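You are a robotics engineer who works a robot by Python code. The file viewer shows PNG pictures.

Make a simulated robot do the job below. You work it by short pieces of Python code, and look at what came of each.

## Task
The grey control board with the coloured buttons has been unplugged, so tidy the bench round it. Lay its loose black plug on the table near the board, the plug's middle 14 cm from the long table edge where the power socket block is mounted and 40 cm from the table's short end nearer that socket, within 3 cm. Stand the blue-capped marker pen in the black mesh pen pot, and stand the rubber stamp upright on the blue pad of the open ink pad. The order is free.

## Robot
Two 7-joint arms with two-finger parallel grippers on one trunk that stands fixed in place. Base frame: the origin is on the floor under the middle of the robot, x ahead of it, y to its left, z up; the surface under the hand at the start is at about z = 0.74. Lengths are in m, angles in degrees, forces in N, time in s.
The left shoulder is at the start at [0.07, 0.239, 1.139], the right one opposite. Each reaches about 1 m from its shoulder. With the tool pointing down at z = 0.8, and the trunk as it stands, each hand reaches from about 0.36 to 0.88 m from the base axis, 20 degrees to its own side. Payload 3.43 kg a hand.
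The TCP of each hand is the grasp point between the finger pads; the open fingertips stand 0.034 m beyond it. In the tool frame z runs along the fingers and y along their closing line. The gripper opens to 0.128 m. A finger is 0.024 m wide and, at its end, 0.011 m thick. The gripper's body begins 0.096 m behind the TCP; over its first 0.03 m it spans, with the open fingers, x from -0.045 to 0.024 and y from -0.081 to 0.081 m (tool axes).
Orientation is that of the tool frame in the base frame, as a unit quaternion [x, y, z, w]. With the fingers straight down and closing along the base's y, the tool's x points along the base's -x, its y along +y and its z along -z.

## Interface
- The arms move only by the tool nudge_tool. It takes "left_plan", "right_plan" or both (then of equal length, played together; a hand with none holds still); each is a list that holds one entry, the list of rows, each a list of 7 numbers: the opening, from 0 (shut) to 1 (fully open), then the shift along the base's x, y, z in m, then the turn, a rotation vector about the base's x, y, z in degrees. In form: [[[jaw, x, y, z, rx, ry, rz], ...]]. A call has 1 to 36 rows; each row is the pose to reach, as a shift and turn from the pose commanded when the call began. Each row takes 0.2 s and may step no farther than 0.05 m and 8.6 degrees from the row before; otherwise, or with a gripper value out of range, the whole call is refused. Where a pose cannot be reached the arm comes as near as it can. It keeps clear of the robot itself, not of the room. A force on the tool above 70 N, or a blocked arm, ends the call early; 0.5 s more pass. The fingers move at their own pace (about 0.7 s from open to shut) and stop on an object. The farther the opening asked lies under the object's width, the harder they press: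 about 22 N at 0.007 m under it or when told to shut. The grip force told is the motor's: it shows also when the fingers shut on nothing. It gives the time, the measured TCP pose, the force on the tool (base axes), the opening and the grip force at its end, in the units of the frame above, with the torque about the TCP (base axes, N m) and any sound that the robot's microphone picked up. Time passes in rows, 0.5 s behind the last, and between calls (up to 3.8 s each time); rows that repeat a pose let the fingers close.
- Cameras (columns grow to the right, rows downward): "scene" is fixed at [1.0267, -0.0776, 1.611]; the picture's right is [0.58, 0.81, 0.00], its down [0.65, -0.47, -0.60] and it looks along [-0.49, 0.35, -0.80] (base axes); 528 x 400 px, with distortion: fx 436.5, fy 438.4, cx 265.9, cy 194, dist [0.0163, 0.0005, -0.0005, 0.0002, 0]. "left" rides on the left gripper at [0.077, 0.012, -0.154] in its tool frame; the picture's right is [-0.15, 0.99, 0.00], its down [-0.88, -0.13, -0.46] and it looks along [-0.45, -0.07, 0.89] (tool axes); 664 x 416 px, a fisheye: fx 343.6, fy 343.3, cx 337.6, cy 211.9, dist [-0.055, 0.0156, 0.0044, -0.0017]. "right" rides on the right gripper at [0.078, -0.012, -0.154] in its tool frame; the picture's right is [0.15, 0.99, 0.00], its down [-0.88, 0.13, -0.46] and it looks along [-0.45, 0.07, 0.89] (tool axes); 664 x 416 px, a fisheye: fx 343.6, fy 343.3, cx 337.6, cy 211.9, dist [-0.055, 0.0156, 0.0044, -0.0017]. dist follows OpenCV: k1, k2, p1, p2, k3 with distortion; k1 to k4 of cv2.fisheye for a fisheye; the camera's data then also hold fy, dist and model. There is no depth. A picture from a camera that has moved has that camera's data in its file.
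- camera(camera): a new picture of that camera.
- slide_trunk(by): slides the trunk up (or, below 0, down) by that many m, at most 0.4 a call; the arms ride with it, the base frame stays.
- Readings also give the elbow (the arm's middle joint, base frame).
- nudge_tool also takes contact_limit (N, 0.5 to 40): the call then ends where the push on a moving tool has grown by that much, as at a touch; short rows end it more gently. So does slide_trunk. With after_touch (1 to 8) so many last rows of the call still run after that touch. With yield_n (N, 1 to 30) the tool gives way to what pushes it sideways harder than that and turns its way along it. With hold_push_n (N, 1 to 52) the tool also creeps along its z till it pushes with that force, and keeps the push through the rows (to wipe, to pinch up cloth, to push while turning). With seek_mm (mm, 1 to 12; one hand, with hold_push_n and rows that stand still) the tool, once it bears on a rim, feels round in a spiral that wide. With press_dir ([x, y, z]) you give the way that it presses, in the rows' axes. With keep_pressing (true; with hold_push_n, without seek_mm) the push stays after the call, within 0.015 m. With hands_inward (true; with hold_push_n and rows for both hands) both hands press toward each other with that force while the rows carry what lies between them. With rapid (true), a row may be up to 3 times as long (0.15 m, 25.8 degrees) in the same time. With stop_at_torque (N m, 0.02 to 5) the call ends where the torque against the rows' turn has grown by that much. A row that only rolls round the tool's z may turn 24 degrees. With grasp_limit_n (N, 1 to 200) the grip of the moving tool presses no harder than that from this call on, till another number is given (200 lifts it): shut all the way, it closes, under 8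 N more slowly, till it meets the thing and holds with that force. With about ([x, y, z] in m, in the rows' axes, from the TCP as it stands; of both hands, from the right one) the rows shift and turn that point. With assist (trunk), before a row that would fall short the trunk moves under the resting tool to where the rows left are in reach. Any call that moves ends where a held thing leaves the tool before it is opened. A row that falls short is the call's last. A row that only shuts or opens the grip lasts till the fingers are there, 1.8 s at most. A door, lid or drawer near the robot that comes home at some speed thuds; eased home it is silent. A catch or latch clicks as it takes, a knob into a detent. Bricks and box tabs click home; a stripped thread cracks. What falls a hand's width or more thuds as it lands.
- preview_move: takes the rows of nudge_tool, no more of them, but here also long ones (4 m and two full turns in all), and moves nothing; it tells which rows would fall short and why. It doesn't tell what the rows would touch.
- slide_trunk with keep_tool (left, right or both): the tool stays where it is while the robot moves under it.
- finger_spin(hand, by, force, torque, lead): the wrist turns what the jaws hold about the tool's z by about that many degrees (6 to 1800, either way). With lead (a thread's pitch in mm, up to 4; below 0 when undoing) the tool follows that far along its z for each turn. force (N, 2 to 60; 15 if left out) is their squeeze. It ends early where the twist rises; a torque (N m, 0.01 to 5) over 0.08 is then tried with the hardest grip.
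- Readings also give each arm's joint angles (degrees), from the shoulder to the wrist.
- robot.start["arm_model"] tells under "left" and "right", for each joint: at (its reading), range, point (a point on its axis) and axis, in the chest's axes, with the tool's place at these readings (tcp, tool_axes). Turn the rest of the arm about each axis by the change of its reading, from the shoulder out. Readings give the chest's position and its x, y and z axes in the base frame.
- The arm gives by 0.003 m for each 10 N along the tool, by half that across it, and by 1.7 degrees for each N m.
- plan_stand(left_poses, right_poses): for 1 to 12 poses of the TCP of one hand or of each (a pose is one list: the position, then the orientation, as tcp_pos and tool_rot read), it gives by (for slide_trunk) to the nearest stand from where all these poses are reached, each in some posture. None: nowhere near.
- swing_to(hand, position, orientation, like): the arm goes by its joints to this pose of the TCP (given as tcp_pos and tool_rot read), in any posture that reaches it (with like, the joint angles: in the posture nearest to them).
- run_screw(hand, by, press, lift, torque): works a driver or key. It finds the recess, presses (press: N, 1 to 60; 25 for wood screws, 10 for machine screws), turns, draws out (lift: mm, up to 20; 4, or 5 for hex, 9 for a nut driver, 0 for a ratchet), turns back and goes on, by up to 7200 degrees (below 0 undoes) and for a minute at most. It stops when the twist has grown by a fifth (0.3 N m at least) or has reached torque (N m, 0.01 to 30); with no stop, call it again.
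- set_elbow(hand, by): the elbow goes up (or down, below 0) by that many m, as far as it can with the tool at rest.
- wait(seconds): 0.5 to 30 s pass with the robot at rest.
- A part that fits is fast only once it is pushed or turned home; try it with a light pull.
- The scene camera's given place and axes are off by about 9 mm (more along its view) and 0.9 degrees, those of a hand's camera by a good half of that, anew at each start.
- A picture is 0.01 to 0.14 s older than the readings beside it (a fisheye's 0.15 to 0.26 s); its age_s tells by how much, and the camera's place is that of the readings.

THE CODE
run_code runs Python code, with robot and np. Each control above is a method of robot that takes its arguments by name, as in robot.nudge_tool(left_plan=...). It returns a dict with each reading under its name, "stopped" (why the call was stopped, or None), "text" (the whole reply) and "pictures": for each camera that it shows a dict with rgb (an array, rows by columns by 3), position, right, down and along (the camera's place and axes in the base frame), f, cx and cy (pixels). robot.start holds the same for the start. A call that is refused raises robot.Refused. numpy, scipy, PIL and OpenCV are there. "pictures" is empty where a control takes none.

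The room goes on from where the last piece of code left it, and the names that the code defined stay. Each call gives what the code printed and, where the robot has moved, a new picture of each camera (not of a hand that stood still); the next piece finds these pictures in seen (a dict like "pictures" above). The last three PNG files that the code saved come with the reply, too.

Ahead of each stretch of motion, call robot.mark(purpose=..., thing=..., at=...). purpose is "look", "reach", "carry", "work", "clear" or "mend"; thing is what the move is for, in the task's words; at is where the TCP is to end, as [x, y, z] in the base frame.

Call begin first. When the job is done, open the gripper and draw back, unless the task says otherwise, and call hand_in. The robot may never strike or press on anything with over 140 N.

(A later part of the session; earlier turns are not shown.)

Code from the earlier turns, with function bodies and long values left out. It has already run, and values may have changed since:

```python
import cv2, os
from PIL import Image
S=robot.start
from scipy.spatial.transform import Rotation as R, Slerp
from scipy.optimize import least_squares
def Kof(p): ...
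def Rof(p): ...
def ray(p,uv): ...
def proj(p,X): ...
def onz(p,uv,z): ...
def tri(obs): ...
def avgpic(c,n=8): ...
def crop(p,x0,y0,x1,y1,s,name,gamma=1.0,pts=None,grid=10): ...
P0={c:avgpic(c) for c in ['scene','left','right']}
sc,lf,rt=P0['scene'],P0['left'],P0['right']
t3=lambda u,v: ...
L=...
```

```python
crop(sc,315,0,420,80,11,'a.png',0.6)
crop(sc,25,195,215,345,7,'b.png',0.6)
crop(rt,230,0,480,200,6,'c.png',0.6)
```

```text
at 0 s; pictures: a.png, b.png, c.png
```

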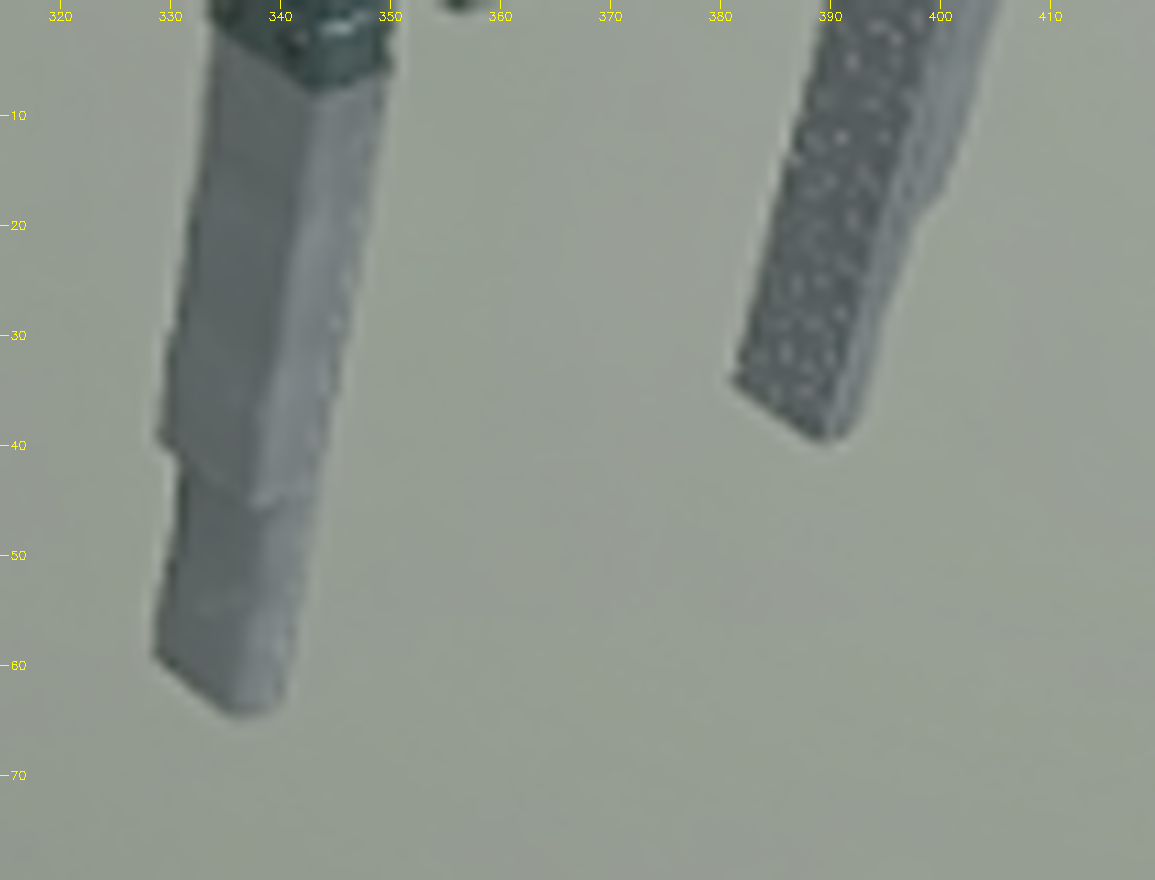

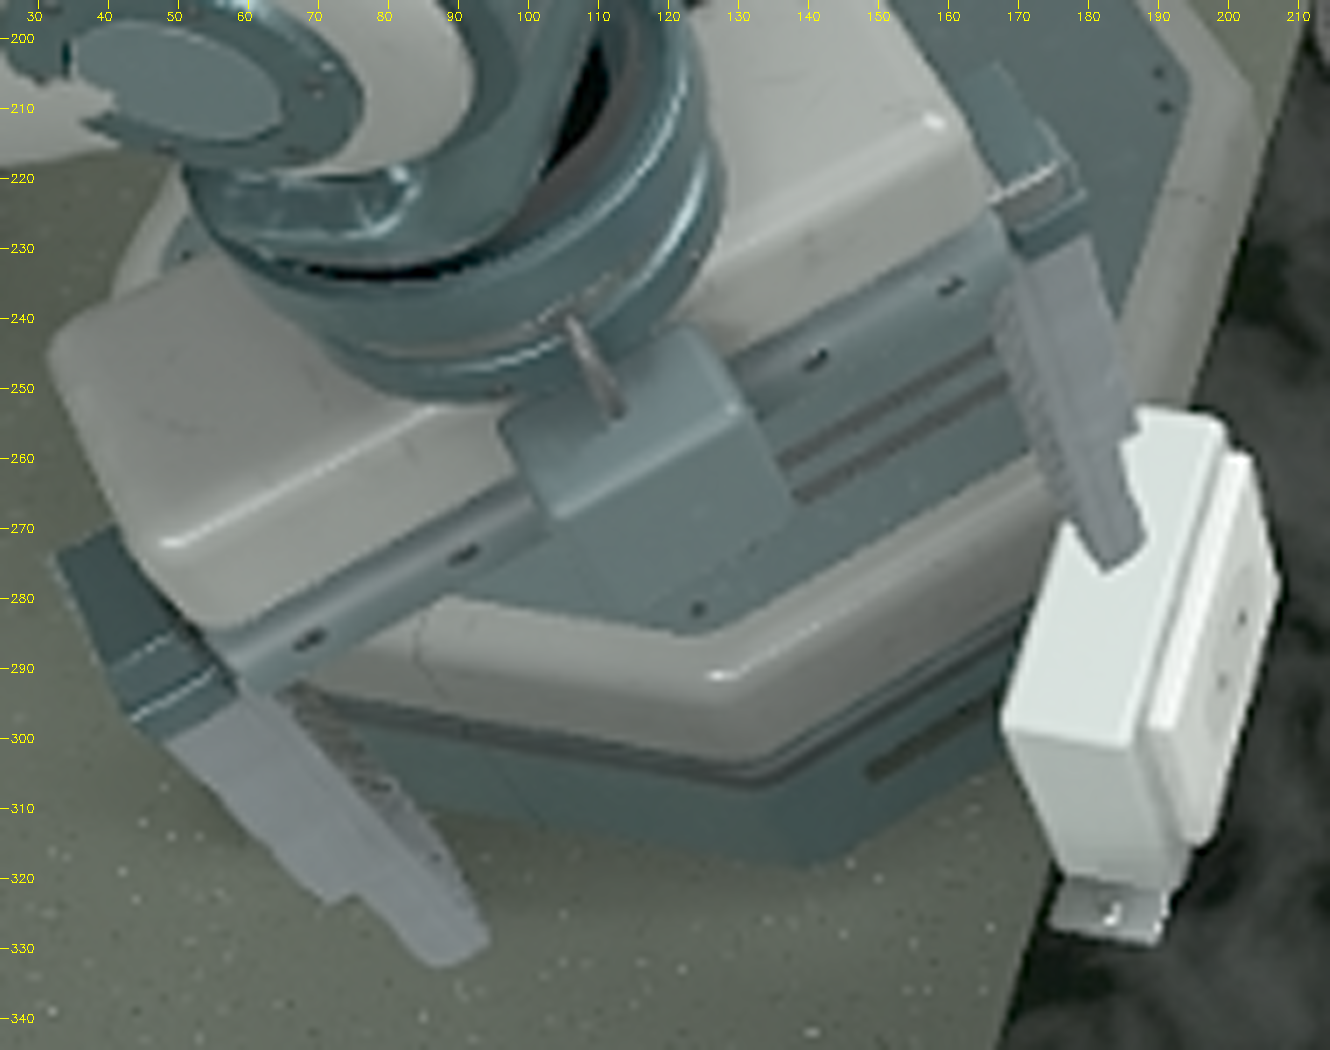

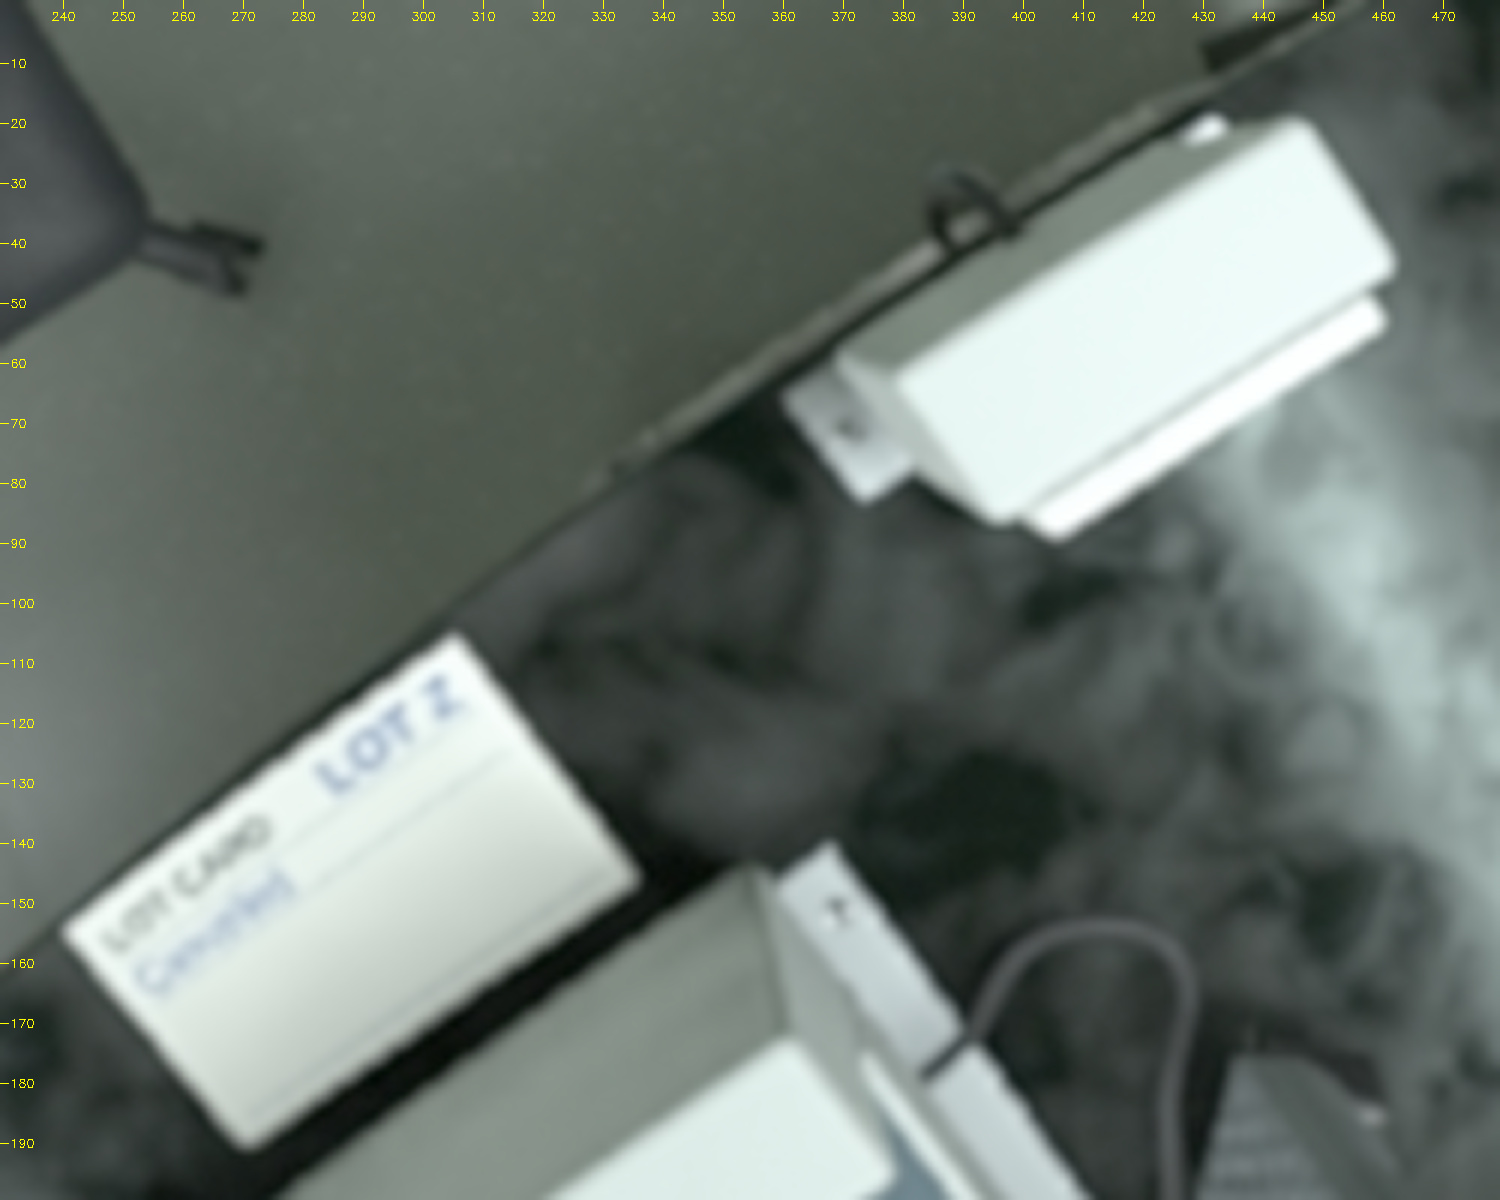

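```python
def pose(r,h): return np.array(r[h+'_tcp_pos'],float),R.from_quat(r[h+'_tool_rot'])
tips=np.array([[sx*0.012,sy*y,0.034] for sy in(-1,1) for y in (0.064,0.075) for sx in(-1,1)])
for h in ['left','right']:
    t,Q=pose(S,h); W=t+Q.apply(tips)
    print(h); print(np.c_[tips,proj(sc,W),proj(P0[h],W)])
t,Q=pose(S,'left');crop(lf,180,140,480,240,5,'a.png',0.5,proj(lf,t+Q.apply(tips)))
t,Q=pose(S,'right');crop(rt,180,135,480,235,5,'b.png',0.5,proj(rt,t+Q.apply(tips)))
crop(lf,60,165,280,335,6,'c.png',0.7)
```

```text
left
[[ -0.012   -0.064    0.034  336.0784  62.7231 241.9845 216.3763]
 [  0.012   -0.064    0.034  327.8933  56.3679 232.2028 182.2281]
 [ -0.012   -0.075    0.034  331.6603  64.8582 226.651  218.4707]
 [  0.012   -0.075    0.034  323.5006  58.4448 216.4307 184.9406]
 [ -0.012    0.064    0.034  384.7715  39.1627 442.8855 190.1566]
 [  0.012    0.064    0.034  376.3386  33.4316 441.8196 153.545 ]
 [ -0.012    0.075    0.034  388.7371  37.2416 459.2563 188.1203]
 [  0.012    0.075    0.034  380.2865  31.5599 458.8915 151.8085]]
right
[[ -0.012   -0.064    0.034   88.0715 328.8986 233.5697 190.5499]
 [  0.012   -0.064    0.034   81.1692 314.3344 234.6948 153.6891]
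 [ -0.012   -0.075    0.034   79.8868 333.8134 217.0634 188.4698]
 [  0.012   -0.075    0.034   73.1021 319.0483 217.4718 151.9099]
 [ -0.012    0.064    0.034  175.384  276.4874 435.6974 217.2093]
 [  0.012    0.064    0.034  167.367  263.9684 445.6711 182.9215]
 [ -0.012    0.075    0.034  182.2746 272.3525 451.0582 219.325 ]
 [  0.012    0.075    0.034  174.1803 259.9875 461.4683 185.6683]]
at 0 s; pictures: a.png, b.png, c.png
```

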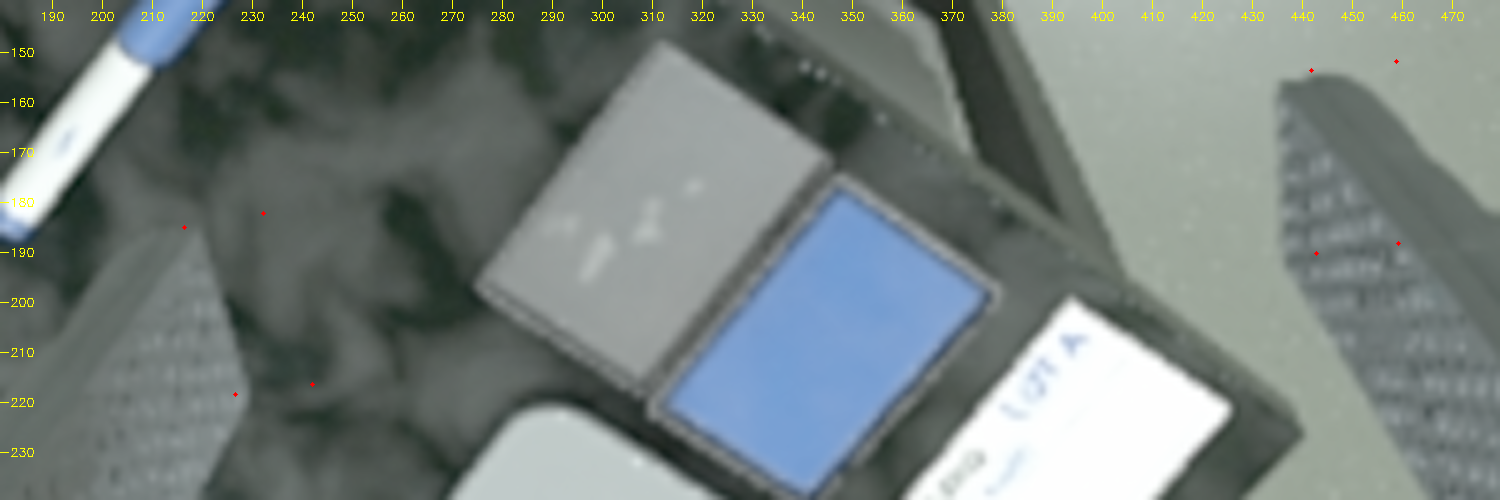

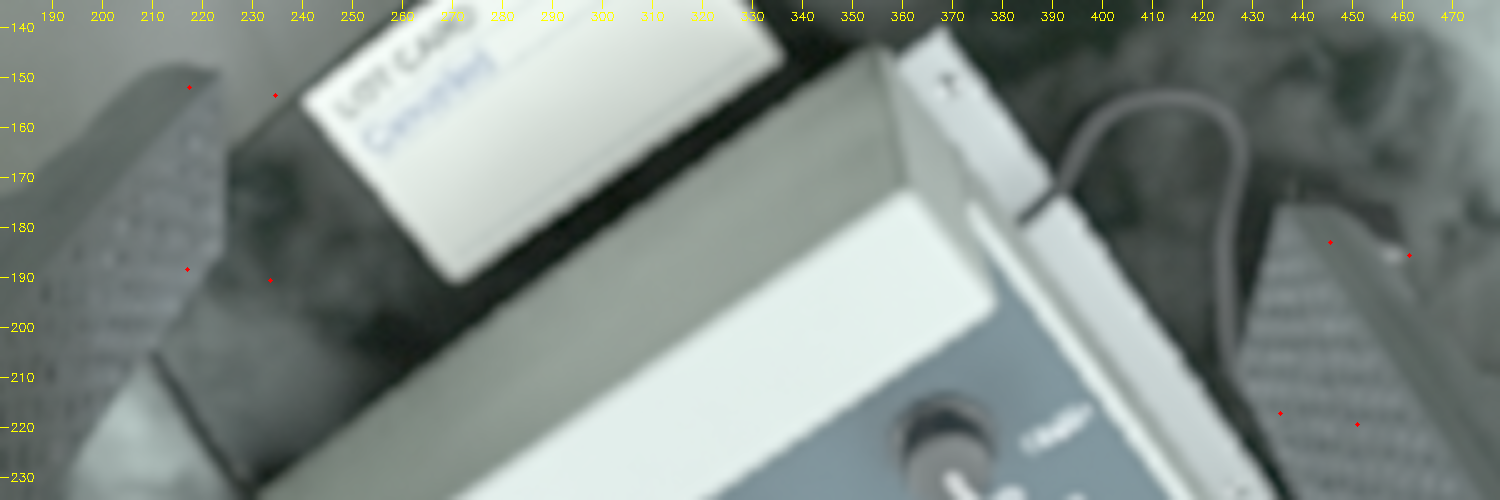

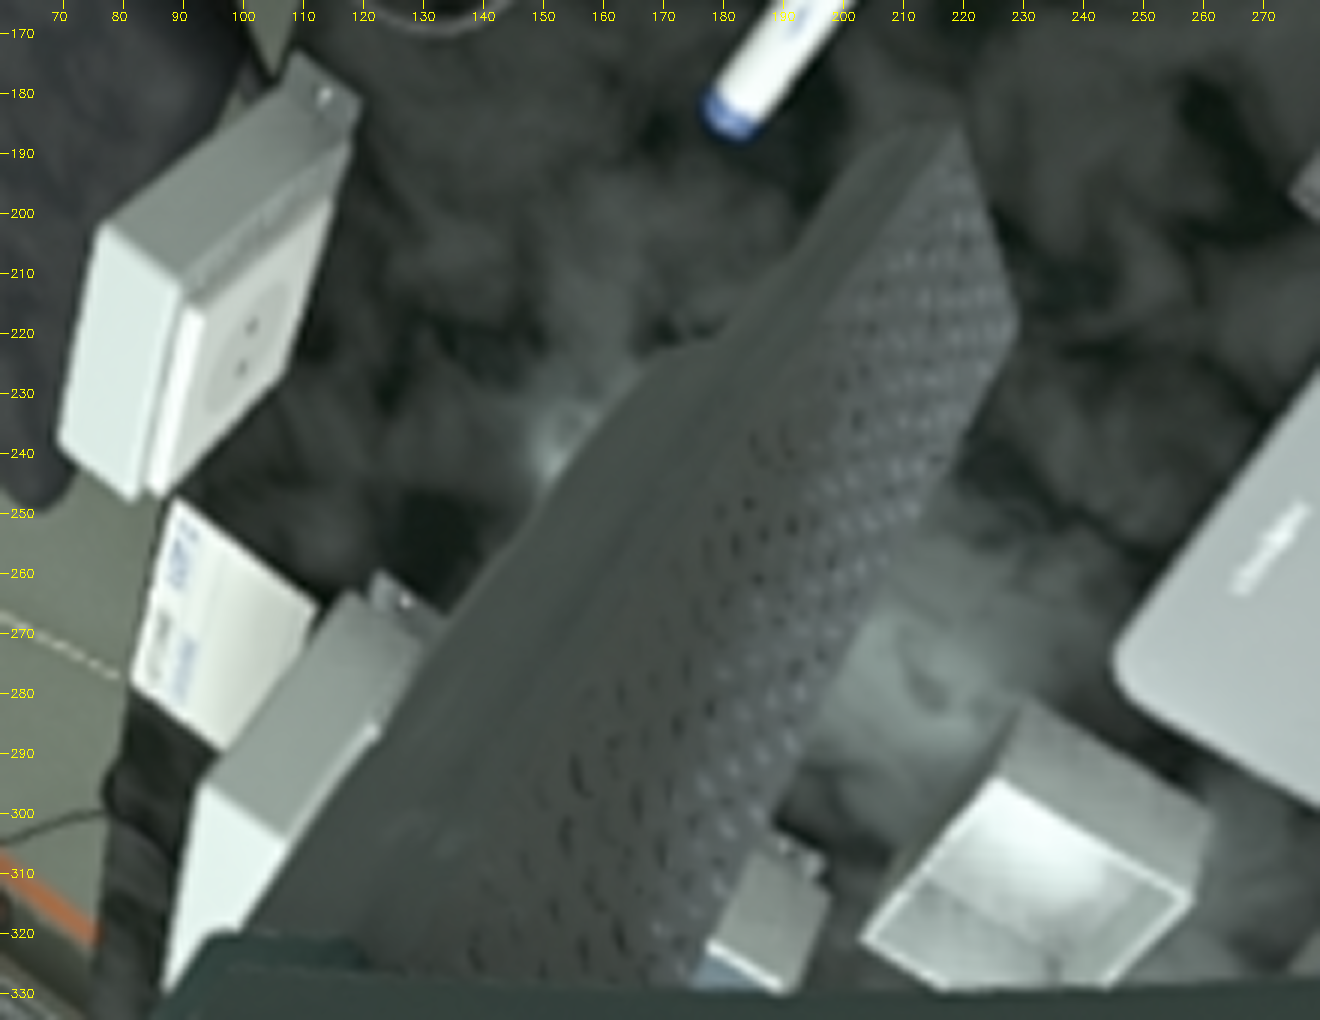

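```python
for c in P0: P0[c]['cam']=c
V={'s0':sc,'l0':lf,'r0':rt}
D={c:np.zeros(6) for c in P0}
def cor(p,d=None):
    d=D[p['cam']] if d is None else d
    M=Rof(p); q=dict(p); q['position']=p['position']+M@d[:3]
    M2=M@R.from_rotvec(d[3:]).as_matrix(); q['right'],q['down'],q['along']=M2.T
    return q
LM={'cornerA':{'s0':(219.8,167.6),'l0':(167.3,36.6)},
'cornerB':{'s0':(456.3,200.2),'l0':(440.6,226.5),'r0':(640.5,204.3)},
'lotA1':{'s0':(411,197.6),'l0':(393.8,198.7),'r0':(634,170.6)},
'lotA2':{'s0':(442.9,201.1),'l0':(426.1,221.2),'r0':(638.6,196.6)},
'lotZ1':{'s0':t3(481,1137),'l0':(88.8,247.3),'r0':(305.3,104.6)},
'lotZ2':{'l0':(112.6,265.8),'r0':(336.6,146.3)},
'lotZ3':{'l0':(81.2,277.8),'r0':(239.5,154.6)},
'pad1':{'s0':(374,193.2),'l0':(347.8,177),'r0':(628,141.3)},
'pad2':{'s0':(400.2,196.4),'l0':(376.8,198.4),'r0':(632.4,166.2)},
'pad3':{'s0':(400.5,231.6),'l0':(340.8,239),'r0':(603.3,190.7)},
'pad4':{'s0':(372.8,227.4),'l0':(312.5,220.7),'r0':(597.8,166)},
'spot':{'s0':(357.5,203.9),'l0':(318.3,176.9),'r0':(612.2,132.3)},
'tare':{'s0':(444.3,255.6),'l0':t3(1092,846),'r0':(595.4,235.2)},
'logo':{'s0':(363.2,266.2),'l0':(271.3,255.8),'r0':t3(1681,567)},
'knob':{'s0':(235.5,166.8),'l0':(158.8,76.3)},
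'sock1':{'s0':(167.4,298.6),'l0':(68.8,238.5),'r0':(378.6,62.6)},
'sock2':{'s0':(186.2,301.6),'l0':(82,248.8),'r0':(395.3,87.8)},
'sock3':{'s0':(199.4,254.3),'l0':(89.8,212),'r0':(462.6,44.6)},
'sock4':{'l0':(76.3,201),'r0':(446.6,18.3)},
'fl1':{'s0':(174.2,327),'r0':(359.5,66)},
'fl2':{'s0':(189.9,329.5),'r0':(373.3,83.7)},
'brd1':{'s0':t3(608,1065),'l0':(93,294.8),'r0':(361.5,172)},
'brdf':{'l0':(122.6,259.5),'r0':(367.8,139.5)},
'box1':{'s0':(347,312.4),'l0':(225.8,293.8)},
'box2':{'s0':(388,321.4),'l0':(258.4,314.7)},
}
ONT={'cornerA':0,'cornerB':0,'lotA1':0.0005,'lotA2':0.0005,'lotZ1':0.0005,'lotZ2':0.0005,'lotZ3':0.0005}
KN=[] # known points: view, world, uv, sigma
def addtip(v,r,h,sx,sy,uv,sig=1.0):
    t,Q=pose(r,h); KN.append((v,t,Q,sx,sy,r[h+'_grip_width']/2,np.array(uv),sig))
addtip('l0',S,'left',1,-1,(219.5,184.5));addtip('l0',S,'left',-1,-1,(229.5,219))
addtip('l0',S,'left',1,1,(435,156));addtip('l0',S,'left',-1,1,(436.3,192))
addtip('r0',S,'right',1,-1,(223.8,149));addtip('r0',S,'right',-1,-1,(223.8,185))
addtip('r0',S,'right',1,1,(435.3,175.3));addtip('r0',S,'right',-1,1,(427,209),1.5)
addtip('s0',S,'left',1,1,(380.8,34.3));addtip('s0',S,'left',-1,1,(389.3,40.2));addtip('s0',S,'left',-1,-1,(340.3,63.6))
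addtip('s0',S,'right',-1,-1,(94.6,329.3));addtip('s0',S,'right',-1,1,(182.2,276.5))
def BA():
    global D,X,ZT
    names=list(LM); cs=['scene','left','right']
    x0=np.r_[np.concatenate([D[c] for c in cs]),0.74,0,0,0,np.concatenate([tri([(cor(V[v]),uv) for v,uv in LM[n].items()])[0] for n in names])]
    def f(x,verbose=False):
        d={c:x[6*i:6*i+6] for i,c in enumerate(cs)}; zt=x[18]; ft=x[19:22]; Xs=x[22:].reshape(-1,3)
        C={v:cor(p,d[p['cam']]) for v,p in V.items()}
        r=[d['scene']/np.r_[.005,.005,.008,[.009]*3],d['left']/np.r_[.003,.003,.005,[.006]*3],d['right']/np.r_[.003,.003,.005,[.006]*3],[(zt-.74)/.006],ft/0.0007]
        for n,Xn in zip(names,Xs):
            es=[]
            for v,uv in LM[n].items():
                e=proj(C[v],Xn)-uv; r.append(e/0.5); es.append((v,np.round(e,1)))
            if n in ONT: r.append([(Xn[2]-zt-ONT[n])/0.0005])
            if verbose: print(n,Xn,es)
        for v,t,Q,sx,sy,w,uv,sig in KN:
            e=proj(C[v],t+Q.apply([sx*(.012+ft[0]),sy*(w+ft[1]),.034+ft[2]]))-uv; r.append(e/sig)
            if verbose: print(v,sx,sy,e)
        return np.concatenate(r)
    s=least_squares(f,x0,loss='soft_l1',f_scale=2,x_scale=0.01); f(s.x,True)
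    D={c:s.x[6*i:6*i+6] for i,c in enumerate(cs)}; ZT=s.x[18]; X=dict(zip(names,s.x[22:].reshape(-1,3)))
    sd=np.sqrt(np.diag(np.linalg.inv(s.jac.T@s.jac)))
    print(D,ZT,s.x[19:22],sd[18:25])
BA()
def topview(p,z,x0,x1,y0,y1,res,name=None,gamma=0.6):
    # picture: right = +y, down = +x
    xs=np.arange(x0,x1,res);ys=np.arange(y0,y1,res)
    G=np.stack(np.meshgrid(xs,ys,indexing='ij'),-1); G=np.dstack([G,np.full(G.shape[:2],z)])
    uv=proj(cor(p),G.reshape(-1,3)).reshape(len(xs),len(ys),2).astype(np.float32)
    a=cv2.remap((np.clip(p['rgb']/255.,0,1)**gamma*255).astype(np.float32),uv[...,0],uv[...,1],cv2.INTER_CUBIC)
    a=np.clip(a,0,255).astype(np.uint8).copy()
    g=0.05 if res>0.0003 else 0.01
    for x in np.arange(np.ceil(x0/g)*g,x1,g):
        Y=int(round((x-x0)/res)); cv2.line(a,(0,Y),(10,Y),(255,255,0),1); cv2.putText(a,'%.2f'%x,(12,Y+4),0,0.4,(255,255,0),1)
    for y in np.arange(np.ceil(y0/g)*g,y1,g):
        Xp=int(round((y-y0)/res)); cv2.line(a,(Xp,0),(Xp,10),(255,255,0),1); cv2.putText(a,'%.2f'%y,(Xp-14,22),0,0.4,(255,255,0),1)
    if name: Image.fromarray(a).save(name)
    return a
for p,n in zip([sc,lf,rt],'abc'): topview(p,ZT,0.3,1.5,-0.7,0.75,0.0012,n+'.png')
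```

```text
cornerA [0.3539 0.2434 0.7364] [('s0', array([0.3, 0.7])), ('l0', array([-0.1, -0.4]))]
cornerB [0.7782 0.6661 0.7362] [('s0', array([-0.1, -0.2])), ('l0', array([-0.1,  0.3])), ('r0', array([ 0.3, -0.1]))]
lotA1 [0.7078 0.5804 0.7368] [('s0', array([-0.3, -0.3])), ('l0', array([ 0.1, -0.1])), ('r0', array([-0.3,  0.4]))]
lotA2 [0.7614 0.6376 0.7369] [('s0', array([ 0.3, -0.3])), ('l0', array([-0.1, -0. ])), ('r0', array([-0.6, -0.2]))]
lotZ1 [ 0.729  -0.124   0.7368] [('s0', array([-0.4, -0.2])), ('l0', array([-0.1, -0.2])), ('r0', array([0.1, 0.4]))]
lotZ2 [ 0.7867 -0.0697  0.7368] [('l0', array([0.1, 0.1])), ('r0', array([-0. , -0.1]))]
lotZ3 [ 0.818  -0.2196  0.7368] [('l0', array([0. , 0.2])), ('r0', array([-0. , -0.1]))]
pad1 [0.6514 0.5058 0.7505] [('s0', array([-0.1, -0.1])), ('l0', array([-0. , -0.1])), ('r0', array([-0.1,  0.1]))]
pad2 [0.6965 0.5497 0.7516] [('s0', array([-0.1,  0.2])), ('l0', array([0.1, 0.1])), ('r0', array([ 0.2, -0.2]))]
pad3 [0.7677 0.4784 0.7505] [('s0', array([0. , 0.1])), ('l0', array([0. , 0.1])), ('r0', array([ 0.1, -0.1]))]
pad4 [0.7228 0.4343 0.7504] [('s0', array([0.1, 0.2])), ('l0', array([-0.2, -0.4])), ('r0', array([0.2, 0.4]))]
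spot [0.648  0.4567 0.7406] [('s0', array([0. , 0.1])), ('l0', array([-0. , -0.1])), ('r0', array([0.1, 0.1]))]
tare [0.8685 0.5096 0.7546] [('s0', array([-0., -0.])), ('l0', array([0.1, 0.1])), ('r0', array([-0. , -0.1]))]
logo [0.7843 0.3455 0.7547] [('s0', array([0.1, 0. ])), ('l0', array([0. , 0.2])), ('r0', array([-0. , -0.2]))]
knob [0.4228 0.2509 0.8046] [('s0', array([-0.1, -0. ])), ('l0', array([0.1, 0. ]))]
sock1 [ 0.6479 -0.0426  0.8477] [('s0', array([ 0. , -0.4])), ('l0', array([0.3, 0.1])), ('r0', array([-0.3, -0. ]))]
sock2 [ 0.6738 -0.018   0.8466] [('s0', array([-0.2,  0.4])), ('l0', array([-0.2, -0.1])), ('r0', array([0.3, 0. ]))]
sock3 [0.6032 0.0523 0.8468] [('s0', array([0.3, 0.3])), ('l0', array([-0. ,  0.2])), ('r0', array([ 0.1, -0.4]))]
sock4 [0.5769 0.0273 0.8468] [('l0', array([-0., -0.])), ('r0', array([0., 0.]))]
fl1 [ 0.6596 -0.0547  0.7425] [('s0', array([-0.1,  0. ])), ('r0', array([0.1, 0. ]))]
fl2 [ 0.6825 -0.0312  0.7424] [('s0', array([-0.,  0.])), ('r0', array([0., 0.]))]
brd1 [ 0.7777 -0.0421  0.8609] [('s0', array([-0.1, -0.2])), ('l0', array([0.4, 0.2])), ('r0', array([-0.2, -0.1]))]
brdf [ 0.7693 -0.0246  0.7382] [('l0', array([-0.2, -0.4])), ('r0', array([0. , 0.3]))]
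box1 [0.8472 0.2372 0.7801] [('s0', array([-0., -0.])), ('l0', array([0., 0.]))]
box2 [0.9072 0.2898 0.7814] [('s0', array([-0.,  0.])), ('l0', array([0., 0.]))]
l0 1 -1 [0.2756 0.2108]
l0 -1 -1 [ 0.2584 -0.2533]
l0 1 1 [-0.0768 -0.4806]
l0 -1 1 [-0.2369  0.4036]
r0 1 -1 [ 0.292  -0.2176]
r0 -1 -1 [-0.2215 -0.3338]
r0 1 1 [0.2249 0.4009]
r0 -1 1 [-0.6241  0.5771]
s0 1 1 [ 0.2154 -0.2856]
s0 -1 1 [ 0.0494 -0.5068]
s0 -1 -1 [ 0.0471 -0.0622]
s0 -1 -1 [ 0.1989 -0.1293]
s0 -1 1 [-0.1596  0.0651]
{'scene': array([-0.0079, -0.0033, -0.0026, -0.0032, -0.0009, -0.0015]), 'left': array([ 0.0047, -0.0008,  0.0038,  0.0047,  0.0077, -0.0031]), 'right': array([ 0.0054,  0.0028, -0.0018, -0.0071,  0.0049,  0.0087])} 0.7363201441986112 [-0.0002  0.0007  0.    ] [0.0019 0.0002 0.0004 0.0007 0.0017 0.0013 0.0019]
at 0 s; pictures: a.png, b.png, c.png
```

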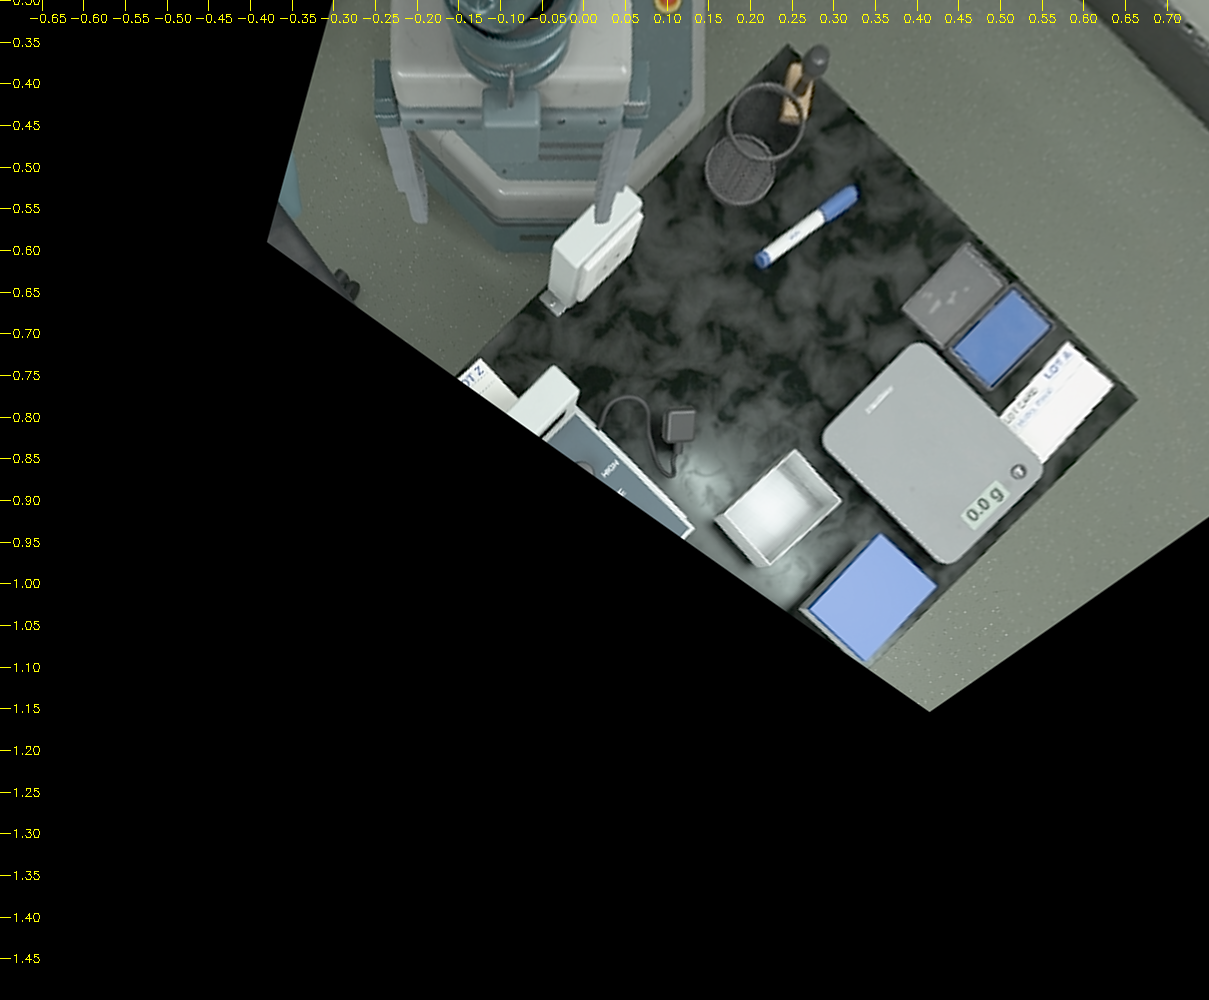

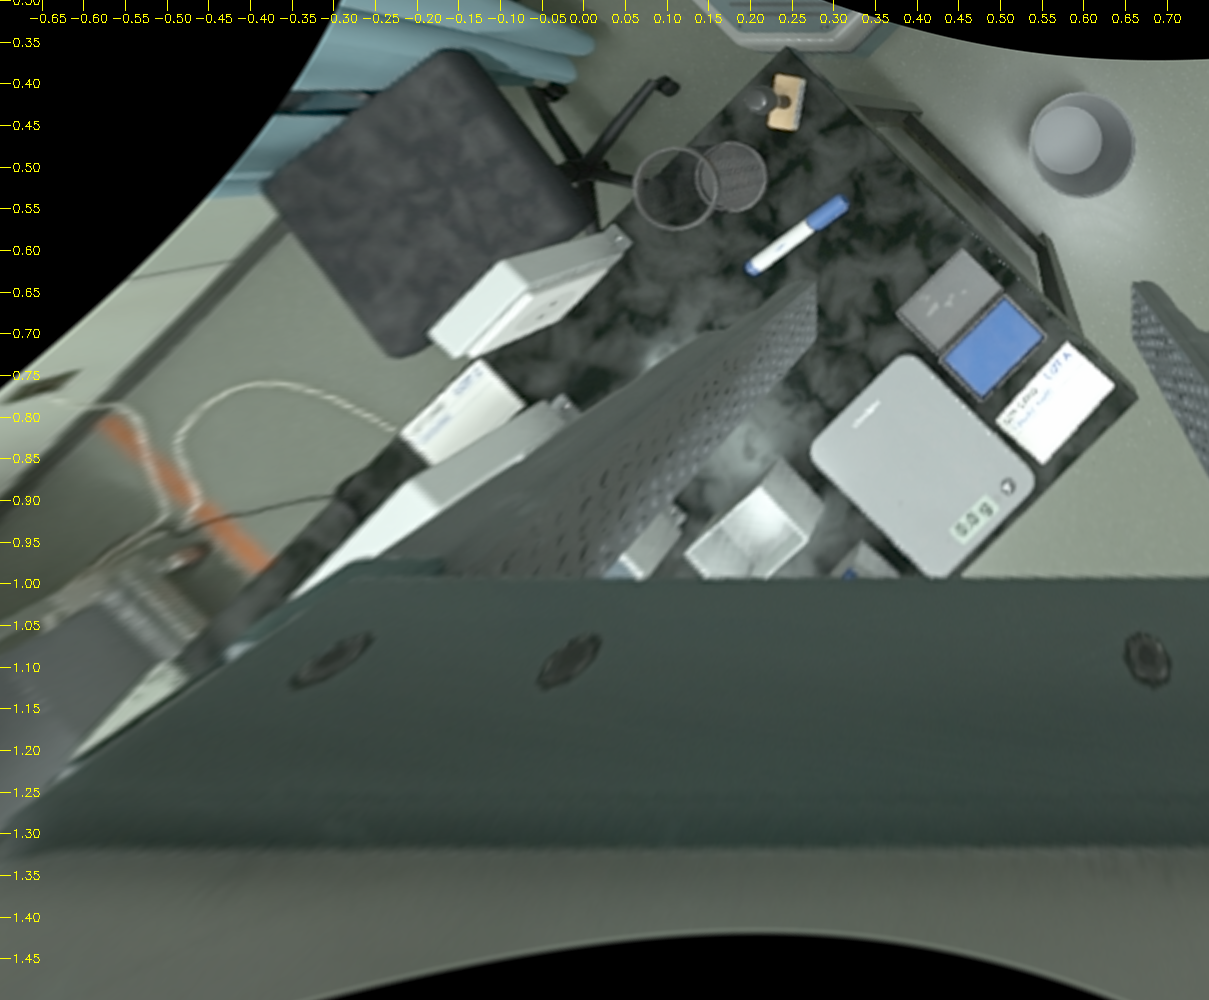

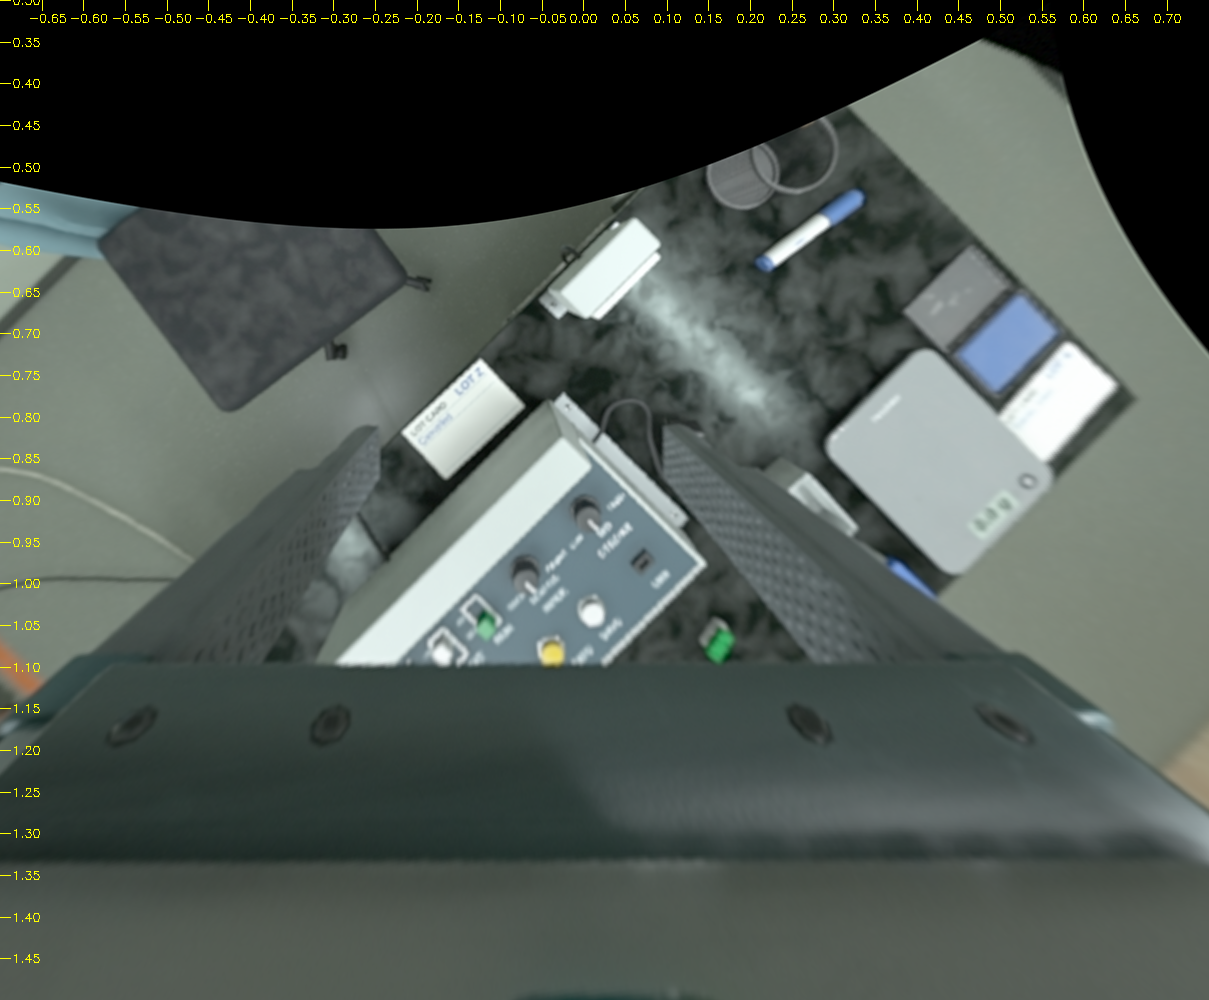

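```python
def T(obs): return tri([(cor(V[v]),np.array(uv,float)) for v,uv in obs.items()])
A=X['cornerA'][:2]; vv=X['cornerB'][:2]-A; print(np.linalg.norm(vv)); vv/=np.linalg.norm(vv); uu=np.array([vv[1],-vv[0]])
TARGET=A+0.40*uu+0.14*vv; print('target',TARGET)
for k in ['penend','pencap','potbot','pottop']:
    print(k,T({c[0]+'0':t3(*uv) for c,uv in L[k].items()}))
print('stamp corners',T({'s0':(236,190.3),'l0':(165.8,93)}),T({'s0':(246.7,186),'l0':(180.5,91)}),T({'s0':(226.2,172.5),'l0':(163.7,56.3)}))
def multi(ps,z,x0,x1,y0,y1,res,name,gamma=0.6):
    Image.fromarray(np.hstack([topview(p,z,x0,x1,y0,y1,res,None,gamma) for p in ps])).save(name)
multi([sc,lf,rt],ZT+0.0095,0.51,0.64,0.185,0.335,0.00025,'a.png')
multi([sc,lf,rt],0.831,0.45,0.57,0.12,0.24,0.00022,'b.png')
multi([sc,lf],0.755,0.37,0.48,0.2,0.3,0.0002,'c.png')
```

```text
0.59888088833822
target [0.7354 0.0588]
penend (array([0.6177, 0.2087, 0.7486]), [array([-0.1,  0.1]), array([0.1, 0.1]), array([ 0.2, -0.2])])
pencap (array([0.5387, 0.3167, 0.751 ]), [array([ 0.1, -0.5]), array([0.1, 0.2]), array([-0.7, -0. ])])
potbot (array([0.5102, 0.1842, 0.7463]), [array([0.2, 0.2]), array([-0.3, -0.2]), array([ 0.1, -0.1])])
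pottop (array([0.5119, 0.1851, 0.8335]), [array([0.3, 0.5]), array([-0.1,  0.2]), array([ 0.3, -0.9])])
stamp corners (array([0.4518, 0.2308, 0.7569]), [array([0.1, 0. ]), array([-0.1, -0.1])]) (array([0.4561, 0.2595, 0.7573]), [array([0., 0.]), array([-0., -0.])]) (array([0.3896, 0.241 , 0.7569]), [array([-0.1, -0.1]), array([0.1, 0.1])])
at 0 s; pictures: a.png, b.png, c.png
```

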